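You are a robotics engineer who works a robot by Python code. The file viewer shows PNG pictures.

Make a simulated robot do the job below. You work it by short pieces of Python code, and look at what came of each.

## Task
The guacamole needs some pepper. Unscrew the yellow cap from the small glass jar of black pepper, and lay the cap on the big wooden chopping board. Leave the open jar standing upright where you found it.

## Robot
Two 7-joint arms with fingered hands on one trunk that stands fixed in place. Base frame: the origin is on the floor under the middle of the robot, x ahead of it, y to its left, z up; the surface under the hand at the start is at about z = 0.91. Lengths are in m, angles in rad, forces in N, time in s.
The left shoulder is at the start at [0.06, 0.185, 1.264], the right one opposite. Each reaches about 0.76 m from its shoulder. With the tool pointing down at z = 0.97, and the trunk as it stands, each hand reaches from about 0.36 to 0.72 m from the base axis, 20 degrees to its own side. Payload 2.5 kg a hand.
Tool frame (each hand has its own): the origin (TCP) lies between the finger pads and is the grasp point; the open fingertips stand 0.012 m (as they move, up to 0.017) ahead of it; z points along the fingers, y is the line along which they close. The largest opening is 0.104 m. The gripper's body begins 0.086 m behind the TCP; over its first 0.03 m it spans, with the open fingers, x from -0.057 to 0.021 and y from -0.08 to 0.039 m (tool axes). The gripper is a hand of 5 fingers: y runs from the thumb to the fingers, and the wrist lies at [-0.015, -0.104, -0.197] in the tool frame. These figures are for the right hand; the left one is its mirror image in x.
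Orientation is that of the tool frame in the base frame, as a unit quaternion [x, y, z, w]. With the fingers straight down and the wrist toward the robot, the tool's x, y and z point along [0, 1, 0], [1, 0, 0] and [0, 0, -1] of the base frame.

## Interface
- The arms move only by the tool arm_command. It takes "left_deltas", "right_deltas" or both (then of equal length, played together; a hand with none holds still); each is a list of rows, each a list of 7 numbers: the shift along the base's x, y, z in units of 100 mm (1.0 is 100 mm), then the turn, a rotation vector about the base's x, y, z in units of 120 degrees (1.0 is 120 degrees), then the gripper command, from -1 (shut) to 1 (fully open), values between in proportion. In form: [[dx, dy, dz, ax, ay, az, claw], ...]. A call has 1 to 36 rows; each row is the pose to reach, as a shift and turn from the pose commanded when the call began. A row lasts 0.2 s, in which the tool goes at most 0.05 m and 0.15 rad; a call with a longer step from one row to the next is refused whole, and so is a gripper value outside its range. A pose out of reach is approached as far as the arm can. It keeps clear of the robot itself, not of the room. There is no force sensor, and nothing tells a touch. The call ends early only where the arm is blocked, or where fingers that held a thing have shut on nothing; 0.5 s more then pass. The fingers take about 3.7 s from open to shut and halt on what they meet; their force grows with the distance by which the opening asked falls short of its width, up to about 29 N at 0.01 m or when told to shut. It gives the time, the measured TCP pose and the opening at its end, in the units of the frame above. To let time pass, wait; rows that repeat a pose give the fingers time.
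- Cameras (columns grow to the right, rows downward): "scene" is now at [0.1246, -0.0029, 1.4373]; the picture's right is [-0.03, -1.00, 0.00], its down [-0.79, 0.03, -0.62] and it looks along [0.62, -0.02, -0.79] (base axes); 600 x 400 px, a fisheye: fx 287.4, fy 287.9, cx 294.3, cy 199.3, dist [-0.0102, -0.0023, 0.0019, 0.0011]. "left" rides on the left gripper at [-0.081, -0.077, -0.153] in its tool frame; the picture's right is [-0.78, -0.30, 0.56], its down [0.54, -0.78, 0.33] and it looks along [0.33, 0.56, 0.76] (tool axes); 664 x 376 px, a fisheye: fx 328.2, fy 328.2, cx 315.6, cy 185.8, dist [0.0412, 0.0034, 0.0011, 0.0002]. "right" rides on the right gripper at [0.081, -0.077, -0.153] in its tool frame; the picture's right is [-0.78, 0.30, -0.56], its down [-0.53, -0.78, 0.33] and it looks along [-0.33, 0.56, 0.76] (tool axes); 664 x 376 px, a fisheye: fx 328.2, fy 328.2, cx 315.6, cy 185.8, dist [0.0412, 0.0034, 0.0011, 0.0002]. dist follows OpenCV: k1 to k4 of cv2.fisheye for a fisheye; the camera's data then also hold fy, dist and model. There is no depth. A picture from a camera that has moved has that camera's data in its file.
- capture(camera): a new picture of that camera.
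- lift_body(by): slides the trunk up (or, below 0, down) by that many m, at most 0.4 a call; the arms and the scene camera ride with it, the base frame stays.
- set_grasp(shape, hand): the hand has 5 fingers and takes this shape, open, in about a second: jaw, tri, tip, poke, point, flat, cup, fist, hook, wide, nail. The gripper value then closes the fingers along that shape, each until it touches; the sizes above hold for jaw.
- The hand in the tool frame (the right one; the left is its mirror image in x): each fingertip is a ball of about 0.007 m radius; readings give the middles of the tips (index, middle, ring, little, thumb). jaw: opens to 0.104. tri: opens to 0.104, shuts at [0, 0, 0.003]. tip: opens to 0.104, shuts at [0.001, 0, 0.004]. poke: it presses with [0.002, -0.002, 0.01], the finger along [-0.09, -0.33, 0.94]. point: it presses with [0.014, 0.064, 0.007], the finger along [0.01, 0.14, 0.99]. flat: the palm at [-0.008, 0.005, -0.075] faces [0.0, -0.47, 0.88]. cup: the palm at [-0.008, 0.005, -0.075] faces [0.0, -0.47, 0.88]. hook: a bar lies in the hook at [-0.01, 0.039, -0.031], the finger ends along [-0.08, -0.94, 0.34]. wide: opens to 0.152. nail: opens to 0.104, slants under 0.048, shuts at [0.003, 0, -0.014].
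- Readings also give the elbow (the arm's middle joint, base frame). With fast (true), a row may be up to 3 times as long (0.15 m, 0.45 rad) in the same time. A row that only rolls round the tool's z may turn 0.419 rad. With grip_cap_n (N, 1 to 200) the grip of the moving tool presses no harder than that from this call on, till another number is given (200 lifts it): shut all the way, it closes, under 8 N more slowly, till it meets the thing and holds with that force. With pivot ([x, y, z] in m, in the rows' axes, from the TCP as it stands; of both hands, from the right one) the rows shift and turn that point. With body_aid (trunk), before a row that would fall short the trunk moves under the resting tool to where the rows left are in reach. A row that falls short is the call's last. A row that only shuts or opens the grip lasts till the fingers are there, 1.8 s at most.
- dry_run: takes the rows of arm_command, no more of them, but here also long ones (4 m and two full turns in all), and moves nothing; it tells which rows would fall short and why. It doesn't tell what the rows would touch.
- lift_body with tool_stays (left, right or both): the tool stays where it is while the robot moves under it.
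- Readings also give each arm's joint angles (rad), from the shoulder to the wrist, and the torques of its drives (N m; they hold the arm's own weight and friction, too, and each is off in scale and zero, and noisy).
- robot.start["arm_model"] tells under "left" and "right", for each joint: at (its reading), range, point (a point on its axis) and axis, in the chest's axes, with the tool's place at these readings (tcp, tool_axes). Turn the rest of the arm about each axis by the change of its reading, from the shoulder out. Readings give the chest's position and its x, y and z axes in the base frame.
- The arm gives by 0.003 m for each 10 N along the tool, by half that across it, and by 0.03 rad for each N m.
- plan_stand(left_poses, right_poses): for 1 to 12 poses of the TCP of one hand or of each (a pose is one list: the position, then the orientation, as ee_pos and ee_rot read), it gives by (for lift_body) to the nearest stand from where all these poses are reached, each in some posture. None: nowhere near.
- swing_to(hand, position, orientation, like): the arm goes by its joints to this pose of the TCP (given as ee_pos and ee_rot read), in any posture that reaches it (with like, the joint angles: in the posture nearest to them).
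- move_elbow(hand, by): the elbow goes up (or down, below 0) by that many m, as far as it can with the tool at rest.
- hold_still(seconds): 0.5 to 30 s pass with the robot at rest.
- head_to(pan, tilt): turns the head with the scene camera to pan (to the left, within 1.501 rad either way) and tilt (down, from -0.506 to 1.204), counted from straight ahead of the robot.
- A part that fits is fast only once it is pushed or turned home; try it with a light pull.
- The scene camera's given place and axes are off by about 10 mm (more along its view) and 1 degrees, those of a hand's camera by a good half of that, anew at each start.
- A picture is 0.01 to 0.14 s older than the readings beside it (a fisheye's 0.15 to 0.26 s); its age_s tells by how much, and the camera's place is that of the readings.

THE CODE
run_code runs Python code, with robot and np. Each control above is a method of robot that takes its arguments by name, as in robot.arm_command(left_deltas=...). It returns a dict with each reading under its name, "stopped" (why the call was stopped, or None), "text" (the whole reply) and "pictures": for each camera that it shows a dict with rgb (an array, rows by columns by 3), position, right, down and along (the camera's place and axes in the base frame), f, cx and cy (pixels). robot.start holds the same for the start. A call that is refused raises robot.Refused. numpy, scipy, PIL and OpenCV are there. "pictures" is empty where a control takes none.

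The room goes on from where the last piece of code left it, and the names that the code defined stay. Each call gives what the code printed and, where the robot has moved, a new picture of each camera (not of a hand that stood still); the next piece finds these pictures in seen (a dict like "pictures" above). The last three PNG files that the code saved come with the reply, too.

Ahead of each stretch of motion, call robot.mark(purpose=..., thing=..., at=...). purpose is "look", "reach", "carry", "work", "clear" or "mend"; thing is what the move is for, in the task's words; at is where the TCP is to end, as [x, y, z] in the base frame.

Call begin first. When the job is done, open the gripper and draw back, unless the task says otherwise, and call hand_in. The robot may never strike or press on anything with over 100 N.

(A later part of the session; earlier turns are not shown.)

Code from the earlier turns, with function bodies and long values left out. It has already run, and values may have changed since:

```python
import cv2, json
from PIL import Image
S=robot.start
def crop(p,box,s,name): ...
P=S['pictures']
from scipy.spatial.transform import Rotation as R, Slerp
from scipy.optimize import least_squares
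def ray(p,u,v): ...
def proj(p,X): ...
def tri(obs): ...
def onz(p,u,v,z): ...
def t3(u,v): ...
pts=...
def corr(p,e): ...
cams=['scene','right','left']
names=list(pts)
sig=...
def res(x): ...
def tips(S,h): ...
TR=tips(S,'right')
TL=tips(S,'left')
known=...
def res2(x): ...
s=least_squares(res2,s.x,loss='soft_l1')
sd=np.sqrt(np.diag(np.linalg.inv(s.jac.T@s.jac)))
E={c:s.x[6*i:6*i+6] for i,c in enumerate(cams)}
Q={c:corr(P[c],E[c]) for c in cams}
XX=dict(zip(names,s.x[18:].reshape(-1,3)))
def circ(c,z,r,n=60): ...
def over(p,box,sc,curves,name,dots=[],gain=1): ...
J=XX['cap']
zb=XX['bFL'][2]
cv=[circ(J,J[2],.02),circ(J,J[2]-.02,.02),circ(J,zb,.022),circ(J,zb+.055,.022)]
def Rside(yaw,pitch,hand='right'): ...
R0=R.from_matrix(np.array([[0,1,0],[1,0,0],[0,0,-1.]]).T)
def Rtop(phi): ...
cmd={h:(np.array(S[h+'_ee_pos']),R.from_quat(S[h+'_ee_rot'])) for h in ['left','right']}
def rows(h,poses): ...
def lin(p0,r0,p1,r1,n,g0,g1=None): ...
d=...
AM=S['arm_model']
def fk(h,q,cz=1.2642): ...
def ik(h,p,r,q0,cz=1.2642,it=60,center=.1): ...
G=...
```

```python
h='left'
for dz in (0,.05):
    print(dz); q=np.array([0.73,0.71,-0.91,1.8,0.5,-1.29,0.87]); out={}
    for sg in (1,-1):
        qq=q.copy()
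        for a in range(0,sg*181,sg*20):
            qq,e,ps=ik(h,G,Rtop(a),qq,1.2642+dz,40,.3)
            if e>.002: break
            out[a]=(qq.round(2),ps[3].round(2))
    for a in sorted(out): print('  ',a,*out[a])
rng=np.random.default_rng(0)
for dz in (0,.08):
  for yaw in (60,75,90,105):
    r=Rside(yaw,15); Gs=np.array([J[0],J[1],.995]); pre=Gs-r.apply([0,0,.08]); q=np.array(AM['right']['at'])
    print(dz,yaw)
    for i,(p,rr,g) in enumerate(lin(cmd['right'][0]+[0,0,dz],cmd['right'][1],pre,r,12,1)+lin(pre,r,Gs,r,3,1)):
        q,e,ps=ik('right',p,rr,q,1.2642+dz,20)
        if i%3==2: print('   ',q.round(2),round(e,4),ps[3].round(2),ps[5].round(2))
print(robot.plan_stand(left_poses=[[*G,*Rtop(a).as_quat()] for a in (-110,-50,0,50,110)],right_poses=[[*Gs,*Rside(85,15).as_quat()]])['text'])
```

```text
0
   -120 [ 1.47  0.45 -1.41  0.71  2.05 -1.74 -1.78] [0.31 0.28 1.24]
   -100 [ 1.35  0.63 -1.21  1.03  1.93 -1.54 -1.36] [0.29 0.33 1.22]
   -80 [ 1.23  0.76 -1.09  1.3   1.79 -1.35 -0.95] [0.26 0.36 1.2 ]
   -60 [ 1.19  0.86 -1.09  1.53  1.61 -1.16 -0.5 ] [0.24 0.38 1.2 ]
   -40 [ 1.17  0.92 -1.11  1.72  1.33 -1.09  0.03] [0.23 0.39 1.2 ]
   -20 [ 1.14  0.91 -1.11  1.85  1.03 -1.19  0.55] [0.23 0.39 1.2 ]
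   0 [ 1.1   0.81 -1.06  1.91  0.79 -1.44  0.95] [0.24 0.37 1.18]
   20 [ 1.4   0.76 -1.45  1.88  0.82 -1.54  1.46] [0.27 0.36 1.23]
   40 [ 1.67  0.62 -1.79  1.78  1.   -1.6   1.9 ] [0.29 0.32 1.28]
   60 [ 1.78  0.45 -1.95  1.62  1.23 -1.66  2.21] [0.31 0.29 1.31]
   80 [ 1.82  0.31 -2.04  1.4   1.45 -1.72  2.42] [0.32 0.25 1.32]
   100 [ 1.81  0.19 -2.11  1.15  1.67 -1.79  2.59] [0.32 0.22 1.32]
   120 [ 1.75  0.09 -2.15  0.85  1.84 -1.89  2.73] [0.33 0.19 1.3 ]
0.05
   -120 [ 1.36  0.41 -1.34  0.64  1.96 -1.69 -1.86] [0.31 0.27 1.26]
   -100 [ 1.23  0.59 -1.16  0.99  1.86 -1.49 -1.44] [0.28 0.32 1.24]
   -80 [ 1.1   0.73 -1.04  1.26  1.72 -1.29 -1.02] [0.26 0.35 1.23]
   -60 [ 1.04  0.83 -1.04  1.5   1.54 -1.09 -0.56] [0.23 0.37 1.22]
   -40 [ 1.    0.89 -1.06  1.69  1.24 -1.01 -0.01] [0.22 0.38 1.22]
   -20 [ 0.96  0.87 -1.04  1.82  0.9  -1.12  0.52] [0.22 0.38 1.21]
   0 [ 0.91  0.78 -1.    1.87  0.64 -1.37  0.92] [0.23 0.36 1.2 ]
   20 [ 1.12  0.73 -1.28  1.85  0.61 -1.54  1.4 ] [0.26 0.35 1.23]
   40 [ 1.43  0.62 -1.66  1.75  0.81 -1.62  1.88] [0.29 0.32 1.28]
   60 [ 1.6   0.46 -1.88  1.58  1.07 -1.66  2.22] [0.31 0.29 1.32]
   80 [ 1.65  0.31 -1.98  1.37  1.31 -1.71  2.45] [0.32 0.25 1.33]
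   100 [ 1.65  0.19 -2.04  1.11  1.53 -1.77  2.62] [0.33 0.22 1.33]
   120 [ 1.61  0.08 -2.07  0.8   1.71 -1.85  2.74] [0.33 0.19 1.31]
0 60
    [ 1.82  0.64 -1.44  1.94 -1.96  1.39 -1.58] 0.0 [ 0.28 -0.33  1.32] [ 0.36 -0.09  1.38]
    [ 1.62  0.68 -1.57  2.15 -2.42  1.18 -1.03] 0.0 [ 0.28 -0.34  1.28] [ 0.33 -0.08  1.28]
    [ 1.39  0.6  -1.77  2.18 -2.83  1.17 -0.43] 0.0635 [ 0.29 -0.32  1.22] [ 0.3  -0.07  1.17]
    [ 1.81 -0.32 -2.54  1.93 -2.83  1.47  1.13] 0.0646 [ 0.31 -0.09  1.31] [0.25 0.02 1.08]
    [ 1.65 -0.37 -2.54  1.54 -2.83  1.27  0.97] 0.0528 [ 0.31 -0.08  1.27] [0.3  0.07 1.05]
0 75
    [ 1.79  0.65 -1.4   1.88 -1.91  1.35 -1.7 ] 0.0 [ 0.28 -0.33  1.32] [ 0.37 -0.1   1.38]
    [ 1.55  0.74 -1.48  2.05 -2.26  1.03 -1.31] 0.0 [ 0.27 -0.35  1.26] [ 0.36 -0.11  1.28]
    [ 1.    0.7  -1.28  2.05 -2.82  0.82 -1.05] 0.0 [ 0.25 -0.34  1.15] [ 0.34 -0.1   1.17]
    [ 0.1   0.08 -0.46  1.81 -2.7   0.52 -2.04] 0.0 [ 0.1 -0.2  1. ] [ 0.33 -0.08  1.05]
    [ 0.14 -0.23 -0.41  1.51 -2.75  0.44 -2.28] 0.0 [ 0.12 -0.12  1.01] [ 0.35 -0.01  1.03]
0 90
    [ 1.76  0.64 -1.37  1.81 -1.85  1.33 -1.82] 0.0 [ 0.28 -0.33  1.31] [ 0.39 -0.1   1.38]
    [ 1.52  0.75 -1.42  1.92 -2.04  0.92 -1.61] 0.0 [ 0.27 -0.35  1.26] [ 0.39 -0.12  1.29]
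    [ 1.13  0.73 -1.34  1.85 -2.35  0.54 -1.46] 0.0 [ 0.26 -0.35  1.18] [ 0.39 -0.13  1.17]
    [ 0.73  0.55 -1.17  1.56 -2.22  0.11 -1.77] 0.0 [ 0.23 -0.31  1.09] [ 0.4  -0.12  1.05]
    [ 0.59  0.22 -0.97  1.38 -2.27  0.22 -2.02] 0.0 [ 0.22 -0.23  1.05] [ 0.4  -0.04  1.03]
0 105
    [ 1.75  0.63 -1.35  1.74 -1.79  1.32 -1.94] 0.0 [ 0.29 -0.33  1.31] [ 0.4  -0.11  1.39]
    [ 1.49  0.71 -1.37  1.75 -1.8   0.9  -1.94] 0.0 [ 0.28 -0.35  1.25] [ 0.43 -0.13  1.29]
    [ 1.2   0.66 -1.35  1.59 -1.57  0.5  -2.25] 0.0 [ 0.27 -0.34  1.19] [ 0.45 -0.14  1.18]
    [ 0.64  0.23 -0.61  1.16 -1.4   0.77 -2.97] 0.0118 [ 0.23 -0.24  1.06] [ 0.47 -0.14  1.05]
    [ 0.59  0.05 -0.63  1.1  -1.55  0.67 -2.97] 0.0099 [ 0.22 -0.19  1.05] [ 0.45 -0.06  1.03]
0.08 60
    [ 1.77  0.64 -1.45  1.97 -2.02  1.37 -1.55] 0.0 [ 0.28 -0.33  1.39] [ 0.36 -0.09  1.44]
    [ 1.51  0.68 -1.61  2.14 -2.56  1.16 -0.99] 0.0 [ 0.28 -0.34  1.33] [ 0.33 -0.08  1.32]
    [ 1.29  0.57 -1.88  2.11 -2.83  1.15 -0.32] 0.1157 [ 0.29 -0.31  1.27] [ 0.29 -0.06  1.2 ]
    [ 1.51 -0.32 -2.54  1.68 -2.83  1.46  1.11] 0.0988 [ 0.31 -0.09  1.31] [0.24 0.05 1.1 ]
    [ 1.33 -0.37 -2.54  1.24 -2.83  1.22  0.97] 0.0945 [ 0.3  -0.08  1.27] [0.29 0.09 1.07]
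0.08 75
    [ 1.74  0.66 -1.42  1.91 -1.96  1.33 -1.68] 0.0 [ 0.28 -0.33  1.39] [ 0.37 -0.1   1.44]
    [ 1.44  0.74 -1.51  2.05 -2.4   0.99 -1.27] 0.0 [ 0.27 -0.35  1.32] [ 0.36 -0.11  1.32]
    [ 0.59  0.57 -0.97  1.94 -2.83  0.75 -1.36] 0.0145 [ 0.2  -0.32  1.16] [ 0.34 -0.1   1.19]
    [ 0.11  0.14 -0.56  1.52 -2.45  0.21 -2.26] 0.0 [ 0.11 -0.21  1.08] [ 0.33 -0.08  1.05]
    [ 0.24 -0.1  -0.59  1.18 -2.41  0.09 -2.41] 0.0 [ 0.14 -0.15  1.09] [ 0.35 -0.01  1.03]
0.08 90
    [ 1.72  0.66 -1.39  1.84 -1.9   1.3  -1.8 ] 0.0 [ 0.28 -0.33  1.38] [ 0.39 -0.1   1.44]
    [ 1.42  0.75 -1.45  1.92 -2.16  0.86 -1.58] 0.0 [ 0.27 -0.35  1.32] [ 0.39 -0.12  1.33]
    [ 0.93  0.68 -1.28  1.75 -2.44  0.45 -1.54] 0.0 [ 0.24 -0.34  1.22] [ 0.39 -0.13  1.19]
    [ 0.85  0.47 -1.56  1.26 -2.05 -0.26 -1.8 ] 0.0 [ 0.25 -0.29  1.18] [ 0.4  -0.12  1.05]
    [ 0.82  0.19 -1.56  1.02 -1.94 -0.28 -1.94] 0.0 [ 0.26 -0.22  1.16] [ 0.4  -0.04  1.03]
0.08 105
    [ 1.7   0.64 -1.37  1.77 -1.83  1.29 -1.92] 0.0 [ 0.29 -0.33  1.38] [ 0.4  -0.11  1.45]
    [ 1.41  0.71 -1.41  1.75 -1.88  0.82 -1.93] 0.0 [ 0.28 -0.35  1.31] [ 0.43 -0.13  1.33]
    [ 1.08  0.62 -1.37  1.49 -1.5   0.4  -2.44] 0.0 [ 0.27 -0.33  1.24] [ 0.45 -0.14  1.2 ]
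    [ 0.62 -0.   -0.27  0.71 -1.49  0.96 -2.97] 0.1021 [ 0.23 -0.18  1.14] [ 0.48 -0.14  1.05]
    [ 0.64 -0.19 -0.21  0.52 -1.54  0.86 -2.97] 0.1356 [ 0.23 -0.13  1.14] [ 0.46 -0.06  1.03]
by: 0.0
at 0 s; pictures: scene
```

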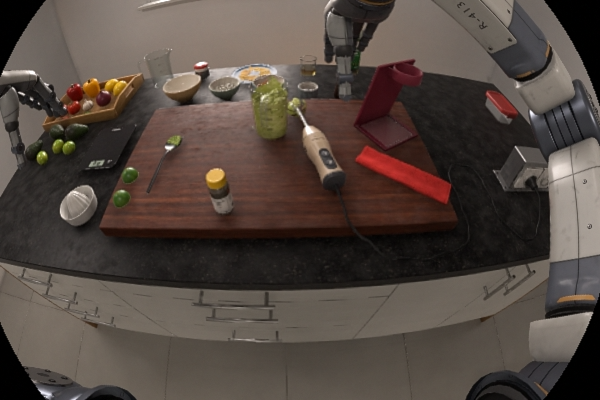

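```python
def ease(n,a=.25):
    t=np.linspace(0,1,1001); v=np.minimum(1,np.minimum(t,1-t)/a+.15); c=np.cumsum(v); c=(c-c[0])/(c[-1]-c[0])
    return np.interp(np.arange(1,n+1)/n,t,c)
def sm(h,p1,r1,n,g0,g1=None,via=None):
    p0,r0=cmd[h]; p1=np.array(p1); g1=g0 if g1 is None else g1; sl=Slerp([0,1],R.concatenate([r0,r1])); via=(p0+p1)/2 if via is None else np.array(via)
    return [((1-t)**2*p0+2*t*(1-t)*via+t*t*p1,sl(min(t,1)),g0+(g1-g0)*t) for t in ease(n)]
def gw(w): return w/.104*2-1
log=[]
def go(left=None,right=None,**k):
    a={}
    if left: a['left_deltas']=rows('left',left)
    if right: a['right_deltas']=rows('right',right)
    o=robot.arm_command(**a,**k); log.append(o)
    for h,ps in (('left',left),('right',right)):
        if ps: cmd[h]=(np.array(ps[-1][0]),ps[-1][1]) if not o['stopped'] else (np.array(o[h+'_ee_pos']),R.from_quat(o[h+'_ee_rot']))
    print(o['stopped']);print(o['text']); return o
Rr=Rside(89,15); Gs=np.array([J[0],J[1],.996]); pre=Gs-Rr.apply([0,0,.065])+[0,0,.012]
ps=sm('right',pre,Rr,14,1,via=[.495,.04,1.13])
d=robot.dry_run(right_deltas=rows('right',ps+lin(pre,Rr,Gs+[0,.004,0],Rr,4,1))); print(d['text'])
if d['text'].startswith('every'):
    robot.mark(purpose='reach',thing='small glass jar of black pepper',at=Gs.tolist())
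    o1=go(right=ps)
```

```text
every row is in reach
right fingertips at the last pose, as now bent (base frame): [[0.56, 0.161, 1.001], [0.561, 0.158, 0.984], [0.561, 0.149, 0.969], [0.559, 0.127, 0.959], [0.443, 0.161, 0.995]]
None
time: 3.3
left_ee_pos: [0.3943, 0.3796, 1.2727]
left_ee_rot: [0.706, 0.708, 0.0, 0.0]
left_gripper_width: 0.1036
left_shape: jaw
left_fingertips: [[-0.0061, 0.0574, 0.0029], [0.0108, 0.0586, 0.0038], [0.0288, 0.0606, 0.0005], [0.0434, 0.0566, -0.0194], [0.0009, -0.0587, 0.0026]]
left_joint angles: [0.199, 1.873, 0.312, 1.74, 1.817, -1.381, 0.258]
left_joint torques: [3.38, 4.17, 5.95, -2.19, -0.14, 0.8, 0.0]
left_elbow: [0.0624, 0.4417, 1.3517]
right_ee_pos: [0.5012, 0.0899, 1.0251]
right_ee_rot: [0.565, 0.557, 0.435, -0.425]
right_gripper_width: 0.1037
right_shape: jaw
right_fingertips: [[0.007, 0.0583, 0.0031], [-0.0117, 0.059, 0.0035], [-0.0284, 0.0589, -0.0002], [-0.0427, 0.057, -0.019], [0.0002, -0.0593, 0.002]]
right_joint angles: [0.696, 0.501, -1.108, 1.593, -2.484, 0.18, -1.559]
right_joint torques: [8.28, -0.57, 3.97, 3.53, -0.11, -1.08, -0.14]
right_elbow: [0.2219, -0.2992, 1.0795]
right joints allow a turn about the tool's z of: [2.269, -1.396]
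trunk travel left (down, up): [-0.659, 0.281]
chest position: [0.0009, 0.0006, 1.2642]
chest axes: [[1.0, 0.0, 0.0], [0.0, 1.0, 0.0], [0.0, 0.0, 1.0]]
head pan, tilt: [-0.035, 0.904]
at 3 s; pictures: scene, right
```

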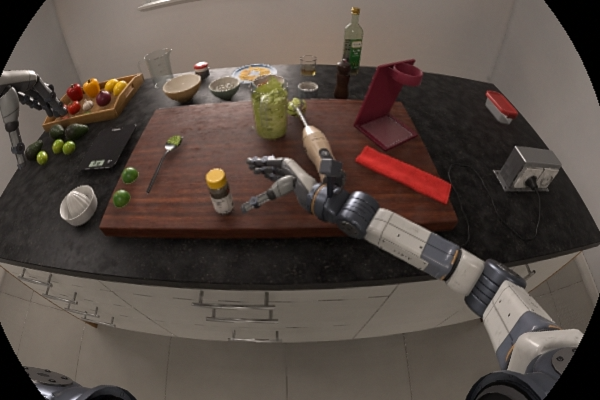

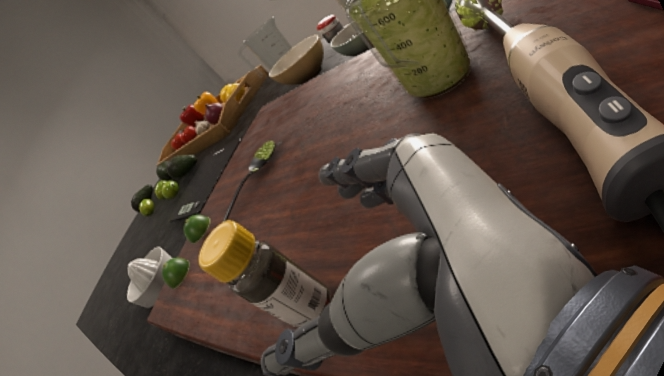

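```python
P1=dict(seen)
cv=[circ(J,J[2],.0195),circ(J,J[2]-.018,.0195),circ(J,zb,.0225),circ(J,zb+.062,.0225)]
over(corr(P1['right'],E['right']),(180,200,350,350),6,cv,'a.png',gain=1.5)
over(corr(P1['scene'],E['scene']),(190,135,320,235),8,cv,'b.png',dots=tips(o1,'right'),gain=1.5)
over(corr(P1['right'],E['right']),(0,0,664,376),3,[],'c.png',dots=list(XX.values()),gain=1.3)
```

```text
at 3 s; pictures: a.png, b.png, c.png
```

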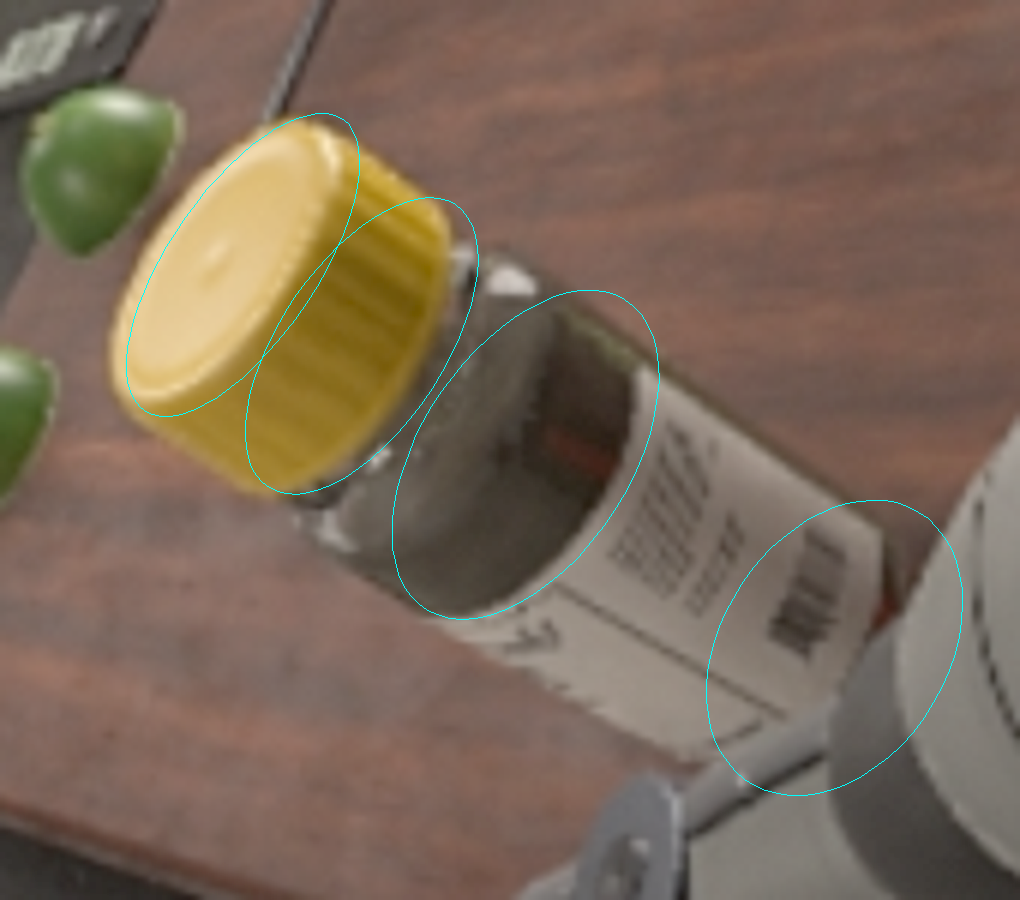

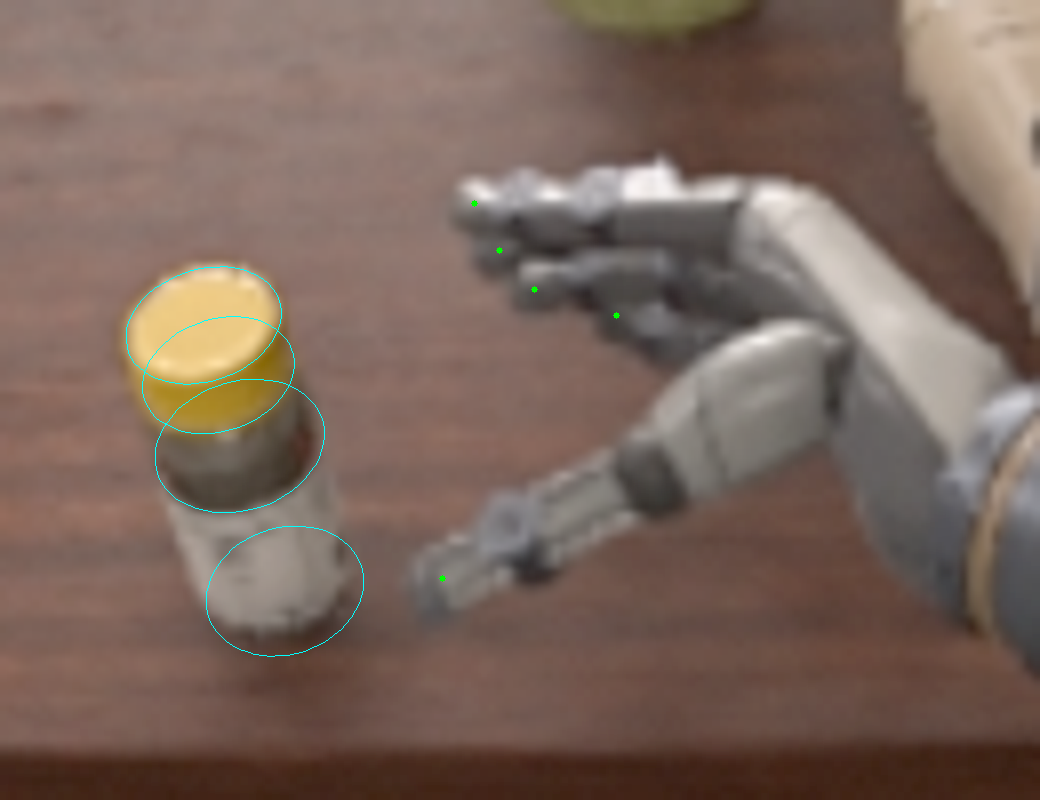

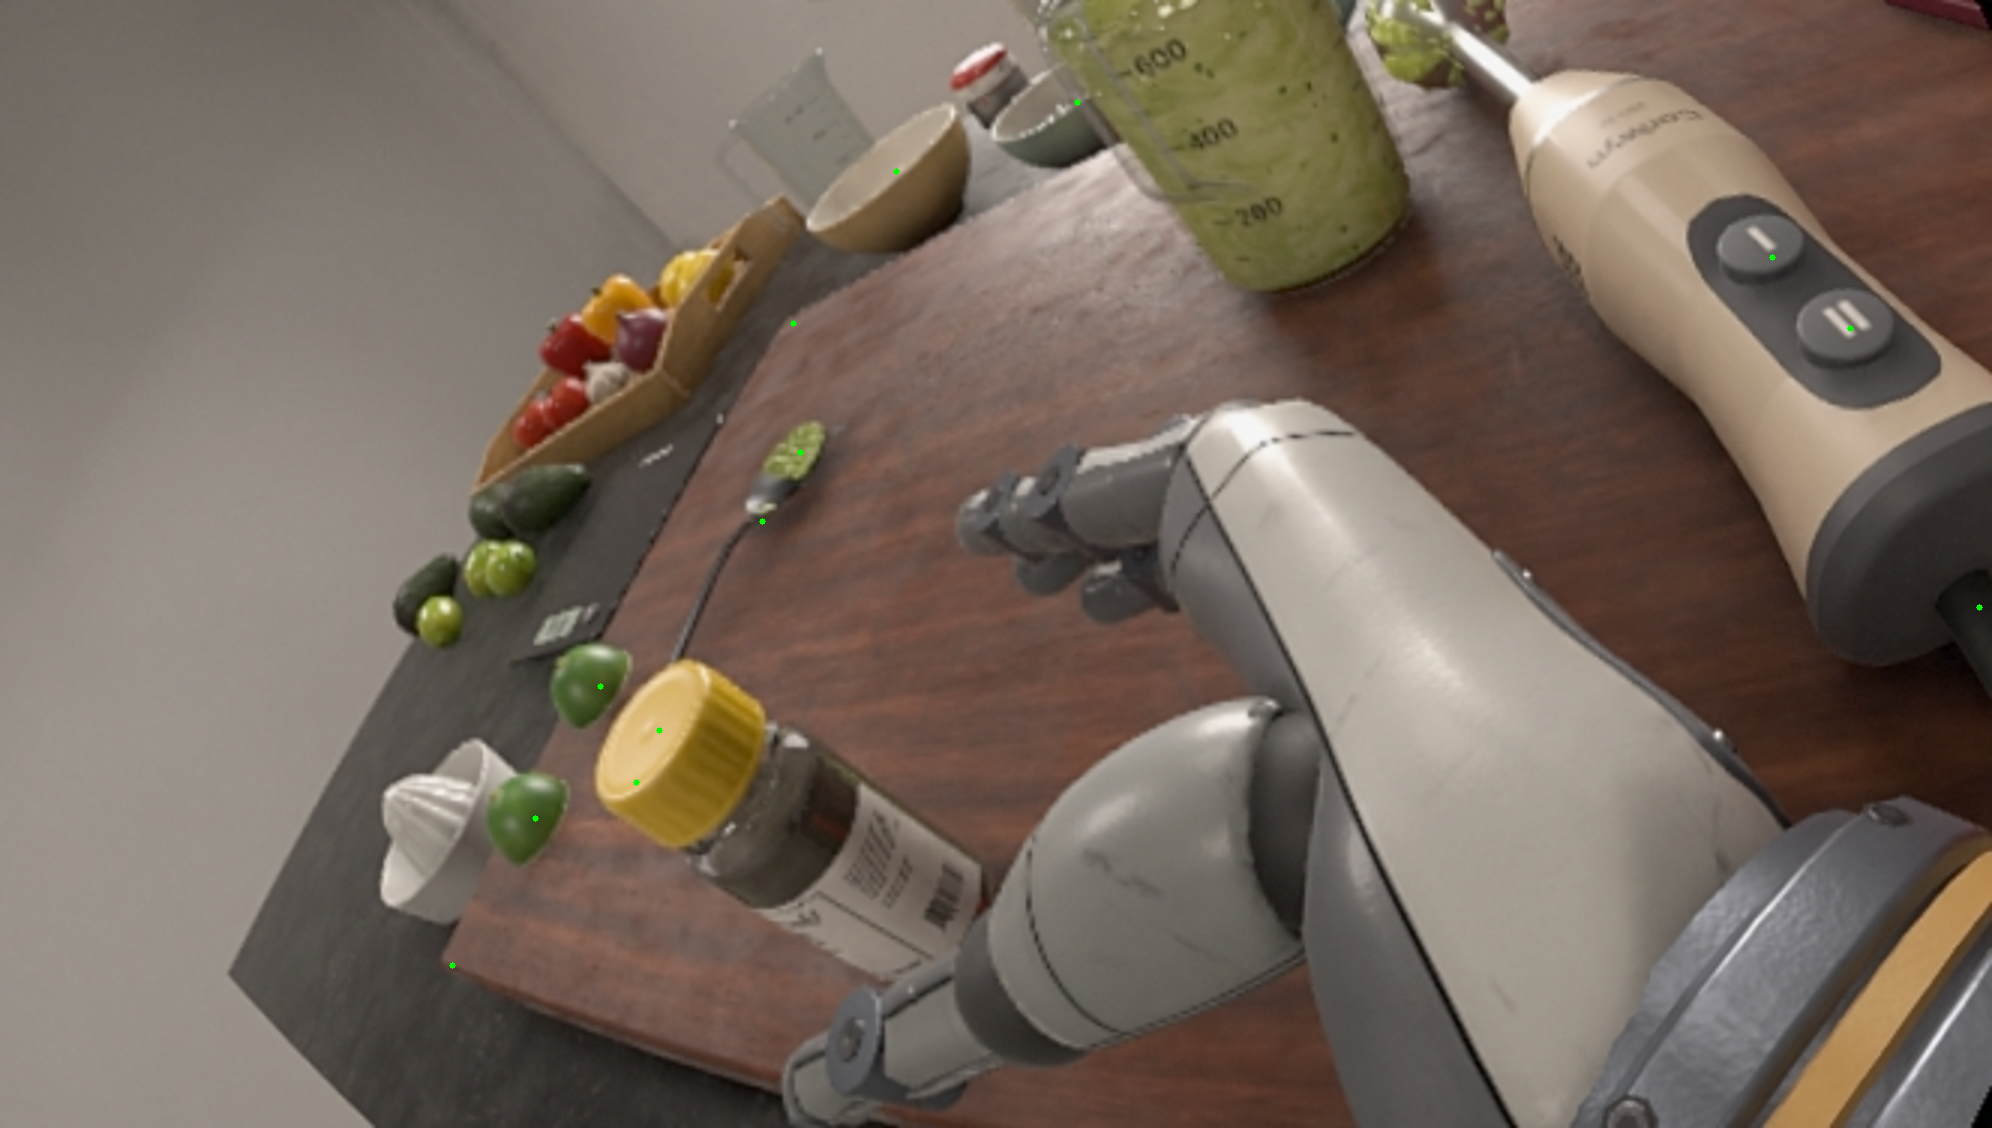

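```python
obs=[(n,c,P[c],uv,0.3 if n=='cap' else .8) for n in names for c,uv in pts[n].items()]
obs+=[('cap','right',P1['right'],(180+220/6-.5,200+256/6-.5),.5)]
obs+=[(n,'right',P1['right'],t3(*uv),sg) for n,uv,sg in [('bFL',(443,960),.8),('bBL',(786,319),.8),('b1',(1761,240),1),('b2',(1845,318),1),('sguac',(793,452),1.5),('bowl',(880,168),1)]]
T1=tips(o1,'right')
known+=[('scene',P1['scene'],T1[i],(190+u/8-.5,135+v/8-.5),.7) for i,(u,v) in {4:(442,583),0:(474,206),1:(497,252),2:(533,289)}.items()]
def res3(x):
    E={c:x[6*i:6*i+6] for i,c in enumerate(cams)}; X=dict(zip(names,x[18:].reshape(-1,3))); r=[]; cache={}
    def cc(c,p):
        if id(p) not in cache: cache[id(p)]=corr(p,E[c])
        return cache[id(p)]
    for n,c,p,uv,sg in obs: r+=list((proj(cc(c,p),X[n])[0]-uv)/sg)
    for c,p,Y,uv,sg in known: r+=list((proj(cc(c,p),Y)[0]-uv)/sg)
    for c in cams: r+=list(E[c]/sig[c])
    r+=[(X['bFL'][2]-X['bBL'][2])/.002,(X['cl1'][2]-.004-X['bFL'][2])/.004,(X['cl2'][2]-.004-X['bFL'][2])/.004,(X['st1'][2]-.004-X['bFL'][2])/.004]
    return np.array(r)
def fit():
    global s,E,XX,J,zb
    s=least_squares(res3,s.x,loss='soft_l1'); print(s.cost,s.x[:18].reshape(3,6))
    sd=np.sqrt(np.diag(np.linalg.inv(s.jac.T@s.jac)))
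    for n,x,d in list(zip(names,s.x[18:].reshape(-1,3),sd[18:].reshape(-1,3)))[:14]: print(n,x,d)
    E={c:s.x[6*i:6*i+6] for i,c in enumerate(cams)}; XX=dict(zip(names,s.x[18:].reshape(-1,3))); J=XX['cap']; zb=XX['bFL'][2]
fit()
cv=[circ(J,J[2],.0195),circ(J,J[2]-.018,.0195),circ(J,zb,.0225),circ(J,zb+.062,.0225),circ(J,J[2]-.031,.0225)]
over(corr(P1['right'],E['right']),(180,200,350,350),6,cv,'a.png',gain=1.5)
over(corr(P1['scene'],E['scene']),(190,135,320,235),8,cv,'b.png',dots=tips(o1,'right'),gain=1.5)
```

```text
18.439348828611955 [[-0.0113 -0.0008 -0.0035  0.0107 -0.0087 -0.0049]
 [ 0.0035 -0.0056  0.0036 -0.004  -0.0005  0.0117]
 [-0.0008  0.0027 -0.0091  0.0024 -0.0005  0.0015]]
cap [0.5007 0.1534 1.0516] [0.001  0.0007 0.0008]
spoonend [0.5534 0.3632 0.9484] [0.0034 0.0022 0.0051]
bFL [0.4476 0.4753 0.9496] [0.0015 0.0023 0.0018]
bBL [0.938  0.4738 0.95  ] [0.0047 0.0033 0.0022]
lime1 [0.6107 0.4389 0.9558] [0.0047 0.0034 0.0062]
lime2 [0.5306 0.434  0.9563] [0.0034 0.003  0.0056]
sguac [0.7381 0.336  0.9612] [0.0029 0.0021 0.0028]
sneck [0.6969 0.3457 0.9571] [0.0032 0.0023 0.004 ]
b1 [ 0.6102 -0.0721  1.0013] [0.0023 0.0012 0.0024]
b2 [ 0.5801 -0.0796  1.0028] [0.0021 0.0013 0.0025]
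cord [ 0.5382 -0.0925  0.9687] [0.0022 0.002  0.0044]
cl1 [ 0.6944 -0.1938  0.9533] [0.0035 0.0029 0.0038]
cl2 [ 0.6352 -0.1549  0.9535] [0.0028 0.0022 0.0036]
st1 [ 0.6744 -0.2437  0.9556] [0.0036 0.0032 0.0042]
at 3 s; pictures: a.png, b.png
```

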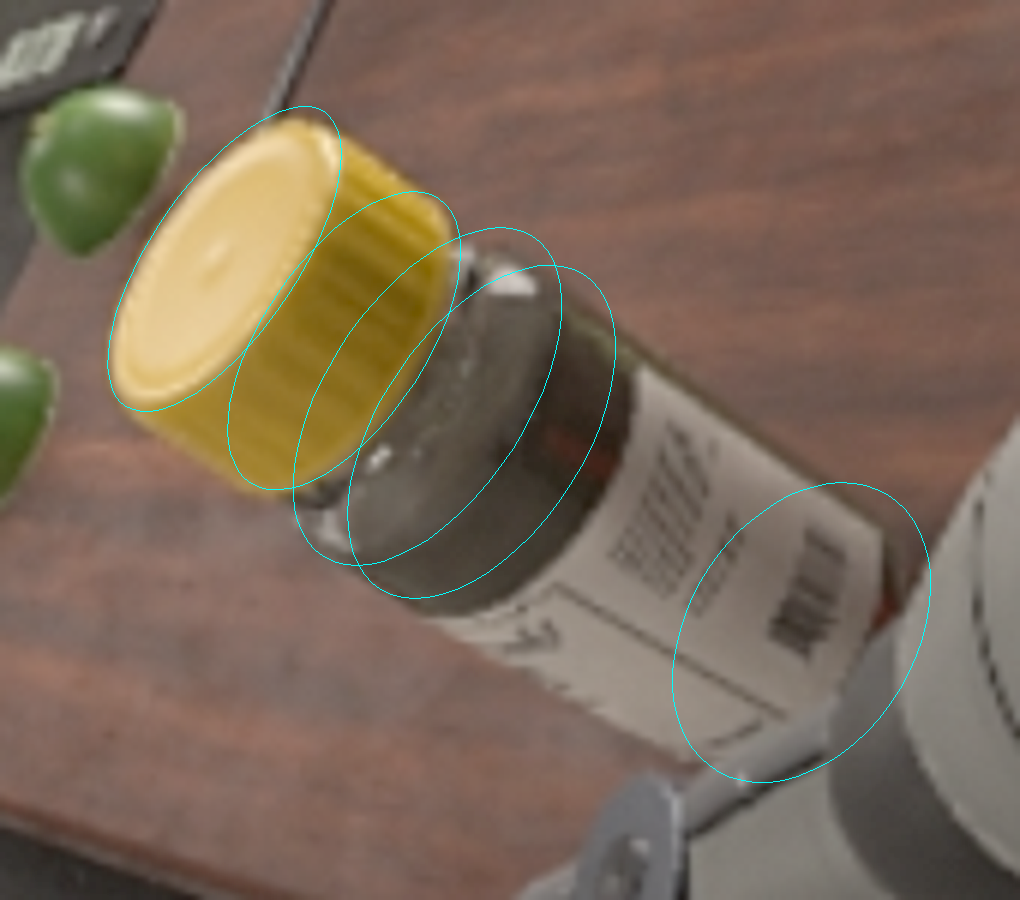

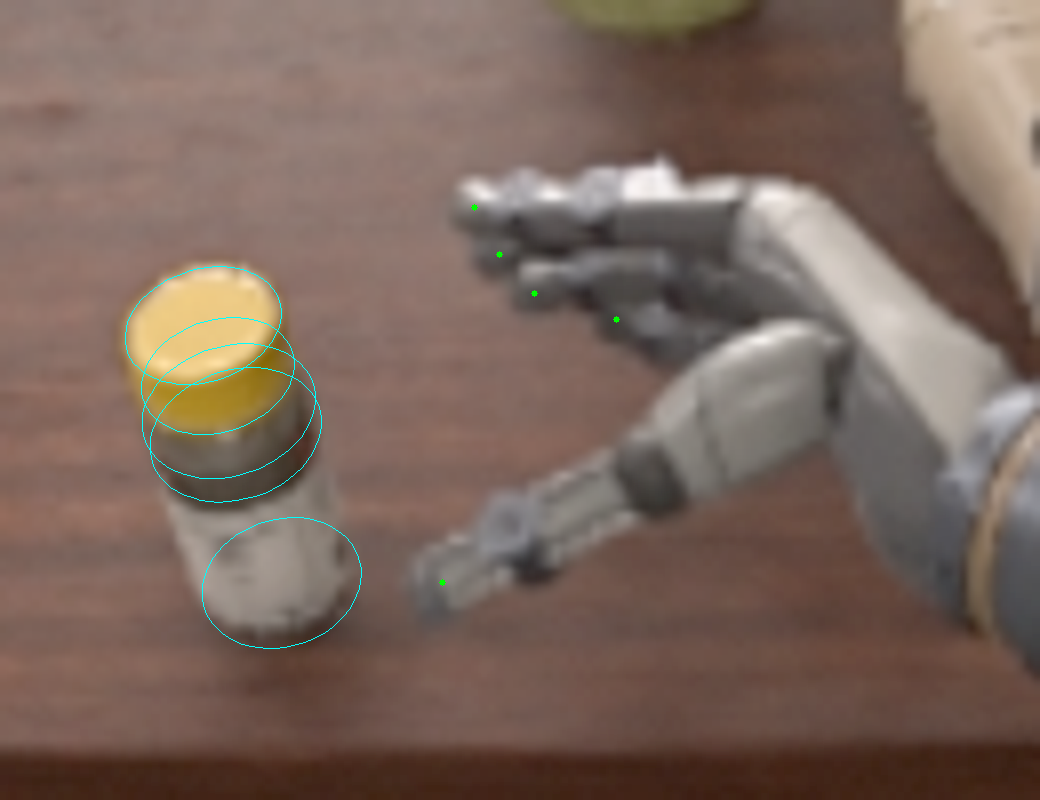

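```python
J0=J.copy()
Gs=np.array([J[0]+.0003,J[1]+.003,1.001])
robot.mark(purpose='reach',thing='small glass jar of black pepper',at=Gs.tolist())
ps=sm('right',Gs,Rr,6,1,gw(.072))+[(Gs,Rr,-1)]
o2=go(right=ps)
```

```text
None
time: 6.9
left_ee_pos: [0.3943, 0.3796, 1.2727]
left_ee_rot: [0.706, 0.708, 0.0, 0.0]
left_gripper_width: 0.1036
left_shape: jaw
left_fingertips: [[-0.0061, 0.0574, 0.0029], [0.0108, 0.0586, 0.0038], [0.0288, 0.0606, 0.0005], [0.0434, 0.0566, -0.0194], [0.0009, -0.0587, 0.0026]]
left_joint angles: [0.197, 1.874, 0.314, 1.738, 1.819, -1.381, 0.258]
left_joint torques: [3.19, 4.57, 5.82, -2.09, -0.16, 0.77, 0.01]
left_elbow: [0.0623, 0.4411, 1.353]
right_ee_pos: [0.5021, 0.1563, 1.0024]
right_ee_rot: [0.566, 0.557, 0.435, -0.424]
right_gripper_width: 0.0298
right_shape: jaw
right_fingertips: [[0.0056, 0.0226, 0.004], [-0.0112, 0.0235, 0.0041], [-0.0277, 0.0243, -0.0002], [-0.043, 0.0184, -0.0123], [0.0001, -0.0253, 0.0036]]
right_joint angles: [0.62, 0.244, -1.035, 1.414, -2.569, 0.209, -1.662]
right_joint torques: [8.35, -1.95, 2.7, 3.99, -0.05, -1.08, -0.08]
right_elbow: [0.2245, -0.2338, 1.0546]
right joints allow a turn about the tool's z of: [2.094, -1.047]
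trunk travel left (down, up): [-0.659, 0.281]
chest position: [-0.0006, 0.0005, 1.2642]
chest axes: [[1.0, 0.0, 0.0], [0.0, 1.0, 0.0], [0.0, 0.0, 1.0]]
head pan, tilt: [-0.035, 0.904]
at 7 s; pictures: scene, right
```

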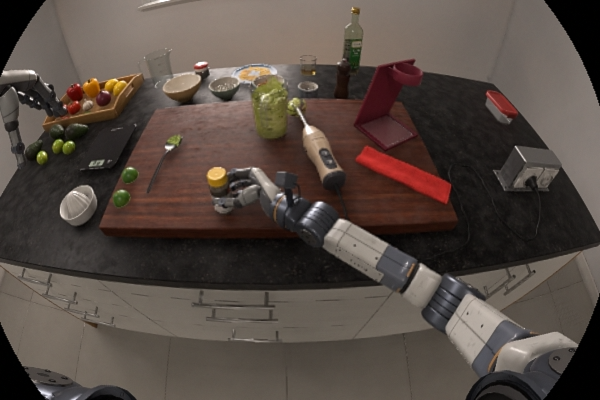

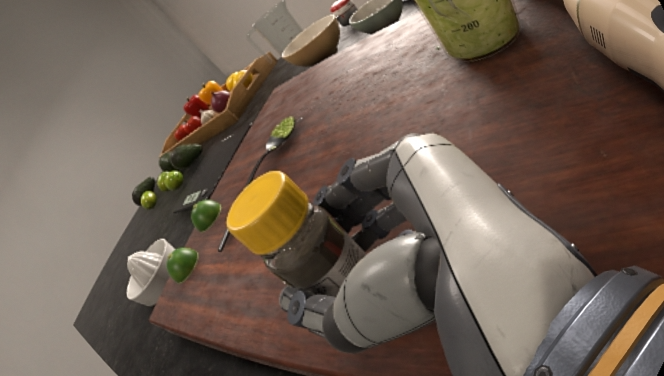

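```python
P2=dict(seen)
def jarcv(J): return [circ(J,J[2],.019),circ(J,J[2]-.018,.019),circ(J,zb,.022),circ(J,zb+.056,.022)]
over(corr(P2['right'],E['right']),(210,150,420,360),5,jarcv(J),'a.png',dots=tips(o2,'right'),gain=1.6)
over(corr(P2['scene'],E['scene']),(190,145,290,235),10,jarcv(J),'b.png',dots=tips(o2,'right'),gain=1.5)
pl=robot.capture(camera='left')['pictures']['left']
over(corr(pl,E['left']),(485,55,595,175),9,jarcv(J),'c.png',dots=tips(o2,'right'),gain=1.5)
print(tips(o2,'right'))
```

```text
[[0.5248 0.1612 1.0069]
 [0.5257 0.1569 0.9906]
 [0.5264 0.1484 0.9758]
 [0.5202 0.1328 0.9642]
 [0.4769 0.1603 1.0014]]
at 7 s; pictures: a.png, b.png, c.png
```

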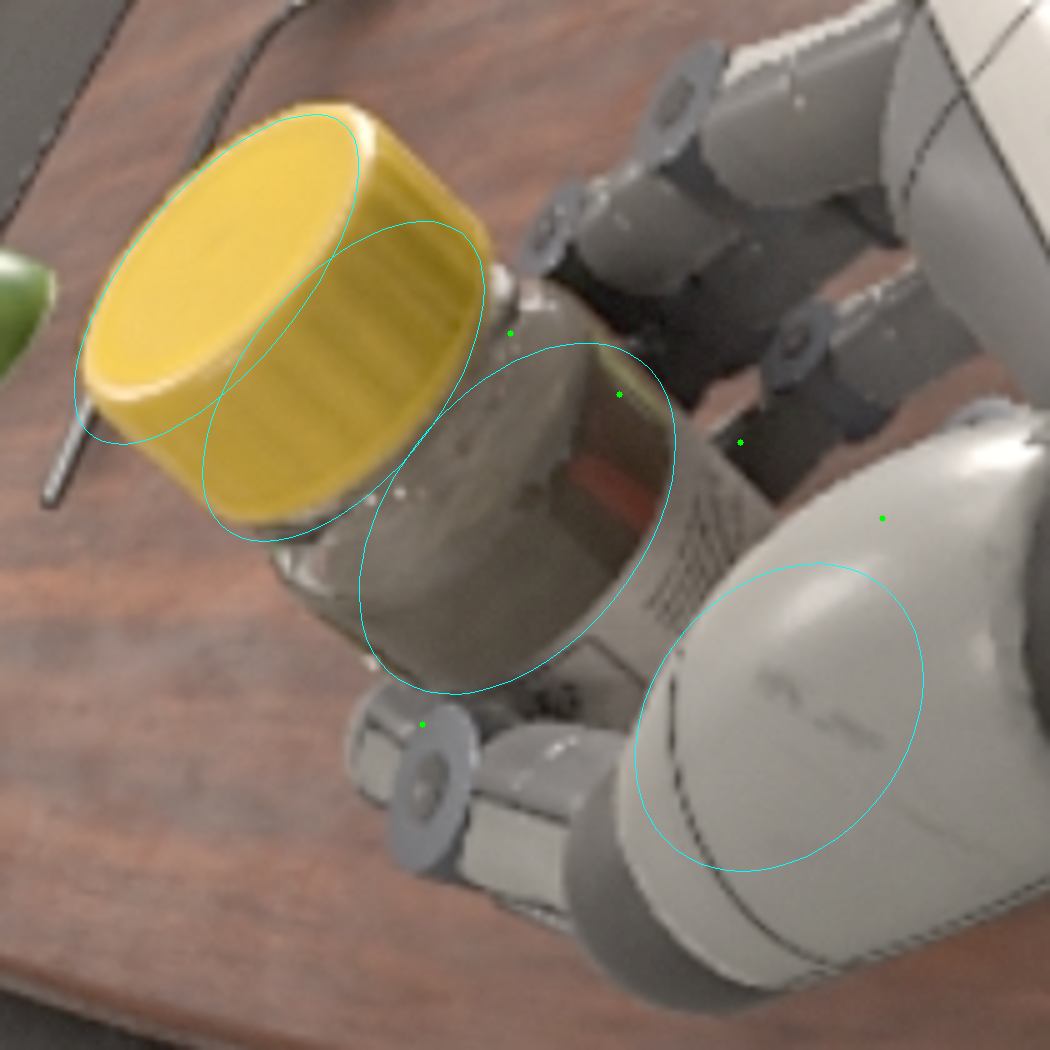

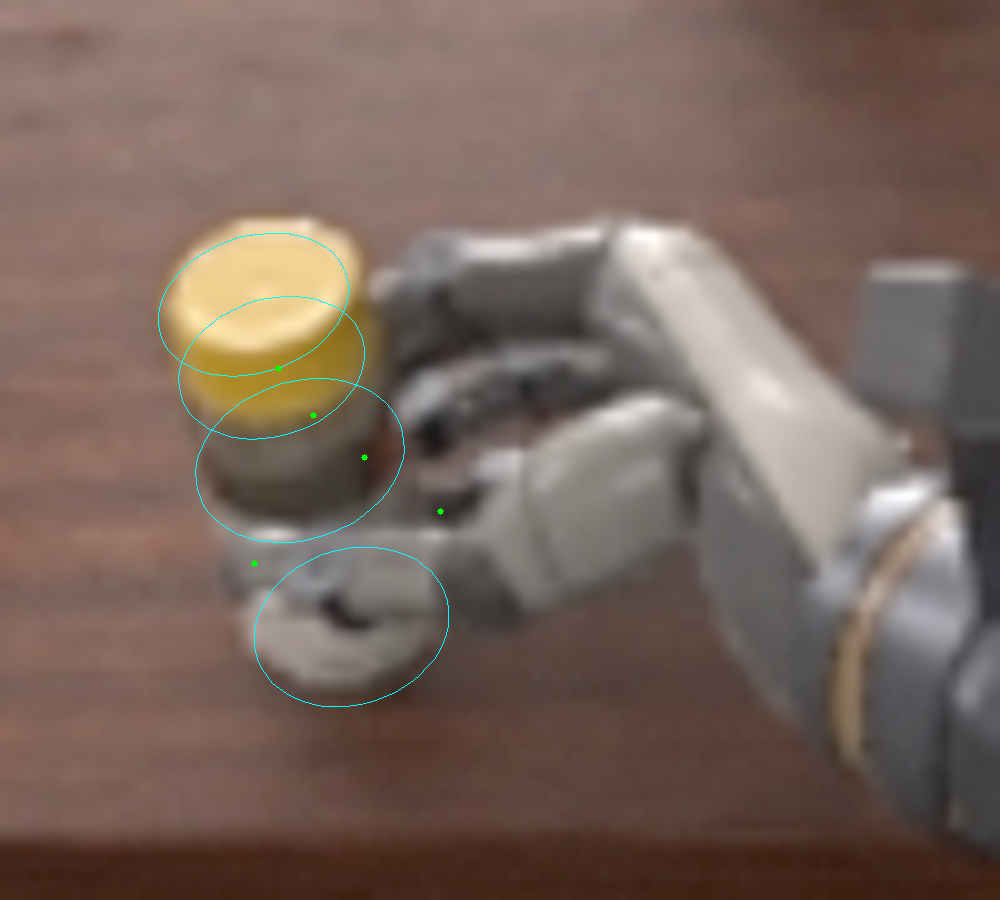

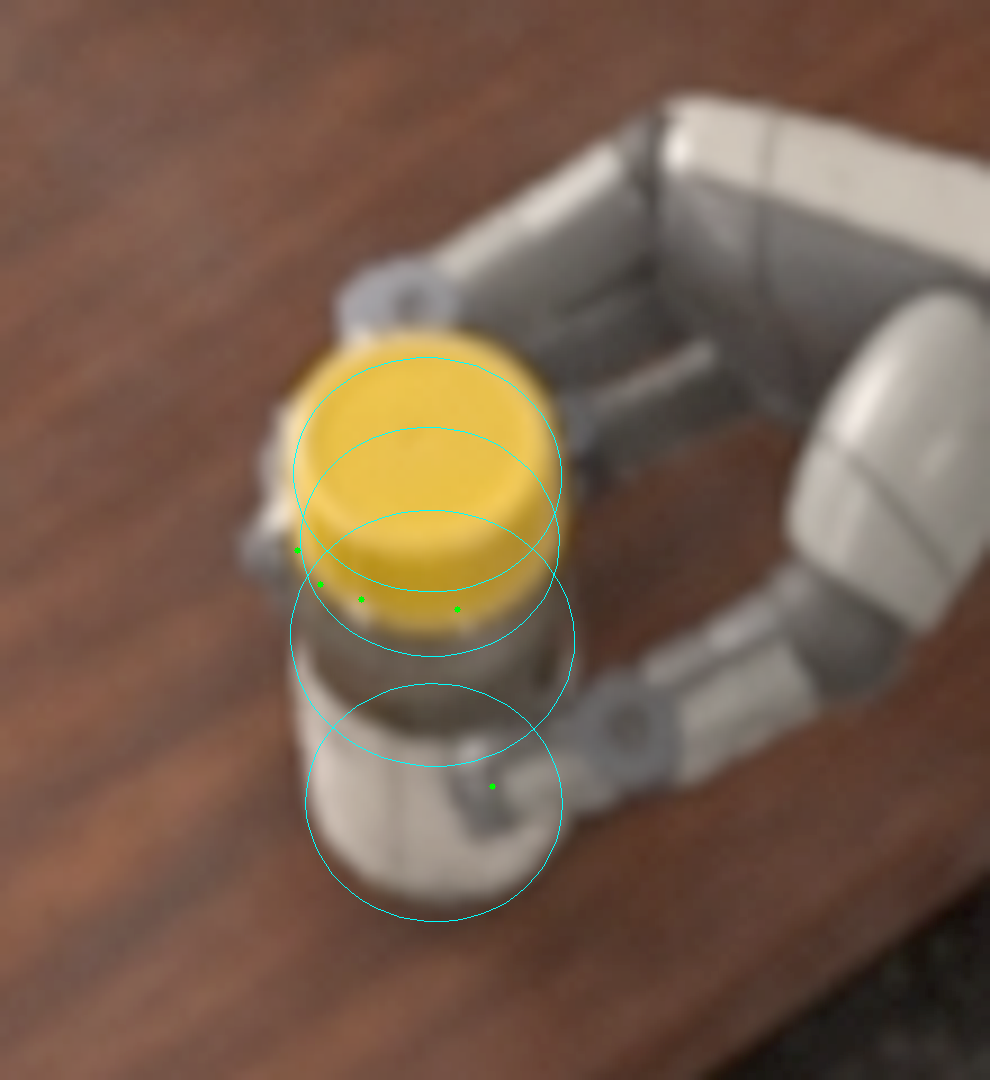

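```python
Q2={'right':corr(P2['right'],E['right']),'scene':corr(P2['scene'],E['scene']),'left':corr(pl,E['left'])}
Q={c:corr(P[c],E[c]) for c in cams}
J2,rr=tri([(Q2['right'],(210+231/5-.5,150+251/5-.5)),(Q2['scene'],(190+267/10-.5,145+286/10-.5)),(Q2['left'],(485+423/9-.5,55+441/9-.5))]);print(J2,rr)
def ycont(p,X,sc=4,w=70):
    u,v=proj(p,X)[0].astype(int); x0,y0=max(u-w,0),max(v-w,0)
    im=cv2.resize(p['rgb'][y0:v+w,x0:u+w],None,fx=sc,fy=sc,interpolation=cv2.INTER_CUBIC).astype(int)
    m=((im[...,1]-im[...,2]>38)&(im[...,0]>im[...,1]+8)&(im[...,1]>.62*im[...,0])).astype(np.uint8)
    cs_,_=cv2.findContours(m,cv2.RETR_EXTERNAL,cv2.CHAIN_APPROX_NONE); c=max(cs_,key=cv2.contourArea)
    return (cv2.convexHull(c)[:,0]+.5)/sc-.5+[x0,y0]
dirs=np.stack([np.cos(np.linspace(0,2*np.pi,36,endpoint=False)),np.sin(np.linspace(0,2*np.pi,36,endpoint=False))])
def capmodel(x,r=None,h=None):
    r=x[5] if r is None else r; h=x[6] if h is None else h
    pt=np.vstack([circ([0,0],0,r-.0015),circ([0,0],-.0015,r),circ([0,0],-h,r)])
    return R.from_rotvec([x[3],x[4],0]).apply(pt)+x[:3]
def fitcap(views,X):
    cn=[(ycont(p,X)@dirs).max(0) for p in views]
    f=lambda x:np.concatenate([(proj(p,capmodel(x))@dirs).max(0)-c for p,c in zip(views,cn)])
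    o=least_squares(f,np.r_[X,0,0,.019,.018],x_scale=[.001]*3+[.02]*2+[.001]*2,loss='soft_l1',f_scale=.4); return o.x,np.std(o.fun)
print(fitcap([Q['scene'],Q['right'],Q['left'],corr(P1['right'],E['right'])],J))
print(fitcap(list(Q2.values()),J2))
print(onz(Q['left'],533.4,155.2,.958),onz(Q2['left'],533.4,154.2,.958),onz(Q['scene'],222.8,213.2,.958),onz(Q2['scene'],223.5,213.1,.958))
```

```text
[0.5039 0.151  1.0523] [array([ 0.2, -2.6]), array([-0.1,  0.3]), array([0.3, 0.5])]
(array([ 0.5003,  0.1537,  1.0515,  0.0126, -0.0098,  0.0199,  0.0169]), np.float64(0.43302000441461014))
(array([0.5029, 0.1521, 1.0528, 0.0231, 0.0389, 0.0196, 0.0175]), np.float64(0.7226582480536192))
[0.4816 0.1664 0.958 ] [0.4829 0.1655 0.958 ] [0.4783 0.153  0.958 ] [0.4781 0.1513 0.958 ]
at 7 s; pictures: none, as the robot has not moved
```

```python
Jc=np.array([.5035,.1515,1.0525]); Tl=R.from_rotvec([.007,.025,0]); ax=Tl.apply([0,0,1])
def Lp(phi,dz=0,off=(.0012,0,0)):
    r=Tl*Rtop(phi); return Jc+ax*(dz-.0065)-r.apply(off), r
p,r=Lp(-110,.06)
qL,e,_=ik('left',p,r,[1.41,0.54,-1.31,0.87,1.99,-1.64,-1.57]);print(qL,e,p)
q0=np.array(o2['left_joint angles'])
for t in np.linspace(0,1,11):
    tp,tR,ps,_=fk('left',q0+(qL-q0)*t); print(tp.round(3),tR[:,2].round(2),ps[3].round(2),ps[5].round(2))
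```

```text
[ 1.5711  0.5043 -1.3719  0.806   2.0882 -1.7402 -1.5136] 5.661048867003676e-16 [0.5037 0.1515 1.106 ]
[0.395 0.379 1.272] [-0. -0. -1.] [0.06 0.44 1.35] [0.29 0.39 1.47]
[0.39  0.403 1.238] [-0.04 -0.1  -0.99] [0.06 0.45 1.32] [0.29 0.45 1.44]
[0.392 0.409 1.198] [-0.08 -0.19 -0.98] [0.07 0.45 1.28] [0.31 0.48 1.39]
[0.401 0.397 1.16 ] [-0.12 -0.25 -0.96] [0.09 0.45 1.25] [0.33 0.5  1.35]
[0.415 0.371 1.128] [-0.16 -0.29 -0.94] [0.12 0.45 1.22] [0.36 0.49 1.31]
[0.432 0.335 1.103] [-0.19 -0.3  -0.93] [0.16 0.43 1.21] [0.4  0.48 1.28]
[0.45  0.293 1.088] [-0.21 -0.28 -0.94] [0.19 0.41 1.2 ] [0.45 0.44 1.26]
[0.465 0.251 1.081] [-0.21 -0.23 -0.95] [0.23 0.39 1.21] [0.48 0.4  1.25]
[0.479 0.211 1.082] [-0.18 -0.16 -0.97] [0.26 0.36 1.22] [0.52 0.35 1.26]
[0.491 0.178 1.091] [-0.12 -0.08 -0.99] [0.29 0.33 1.24] [0.54 0.29 1.27]
[0.504 0.152 1.106] [-0.02  0.01 -1.  ] [0.31 0.3  1.27] [0.56 0.24 1.3 ]
at 7 s; pictures: none, as the robot has not moved
```

```python
p,r=Lp(-110,.07)
qL,e,_=ik('left',p,r,qL)
robot.mark(purpose='reach',thing='yellow cap',at=Lp(-110)[0].tolist())
o3=robot.swing_to(hand='left',position=p.tolist(),orientation=r.as_quat().tolist(),like=qL.tolist()); print(o3['stopped'],o3['text'])
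cmd['left']=(p,r)
ps=[(*Lp(-110),1)]+[(*Lp(a),-.2) for a in range(-100,131,10)]
print(robot.dry_run(left_deltas=rows('left',ps))['text'])
```

```text
None time: 10.3
left_ee_pos: [0.5033, 0.1519, 1.1158]
left_ee_rot: [0.985, -0.174, -0.013, 0.0]
left_gripper_width: 0.1037
left_shape: jaw
left_fingertips: [[-0.0061, 0.0574, 0.0029], [0.0108, 0.0586, 0.0038], [0.0288, 0.0606, 0.0005], [0.0434, 0.0566, -0.0194], [0.0009, -0.0587, 0.0026]]
left_joint angles: [1.6, 0.499, -1.391, 0.792, 2.114, -1.752, -1.51]
left_joint torques: [10.03, -0.61, 4.83, 1.35, 0.58, 0.19, 0.05]
left_elbow: [0.3073, 0.2975, 1.2757]
right_ee_pos: [0.502, 0.1563, 1.0022]
right_ee_rot: [0.567, 0.557, 0.434, -0.425]
right_gripper_width: 0.0292
right_shape: jaw
right_fingertips: [[0.0069, 0.0224, 0.004], [-0.0112, 0.0235, 0.0041], [-0.0277, 0.0242, 0.0003], [-0.043, 0.0184, -0.0123], [0.0001, -0.0253, 0.0036]]
right_joint angles: [0.616, 0.243, -1.03, 1.412, -2.559, 0.211, -1.679]
right_joint torques: [9.07, -1.69, 3.24, 4.2, -0.03, -1.38, -0.04]
right_elbow: [0.2226, -0.2346, 1.0537]
trunk travel left (down, up): [-0.659, 0.281]
chest position: [-0.0006, 0.0006, 1.2645]
chest axes: [[1.0, 0.0, 0.0], [0.0, 1.0, -0.0001], [0.0, 0.0001, 1.0]]
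head pan, tilt: [-0.035, 0.904]
every row is in reach
left fingertips at the last pose, as now bent (base frame): [[0.472, 0.201, 1.044], [0.458, 0.191, 1.043], [0.444, 0.18, 1.048], [0.435, 0.168, 1.067], [0.542, 0.107, 1.043]]
at 10 s; pictures: scene, left
```

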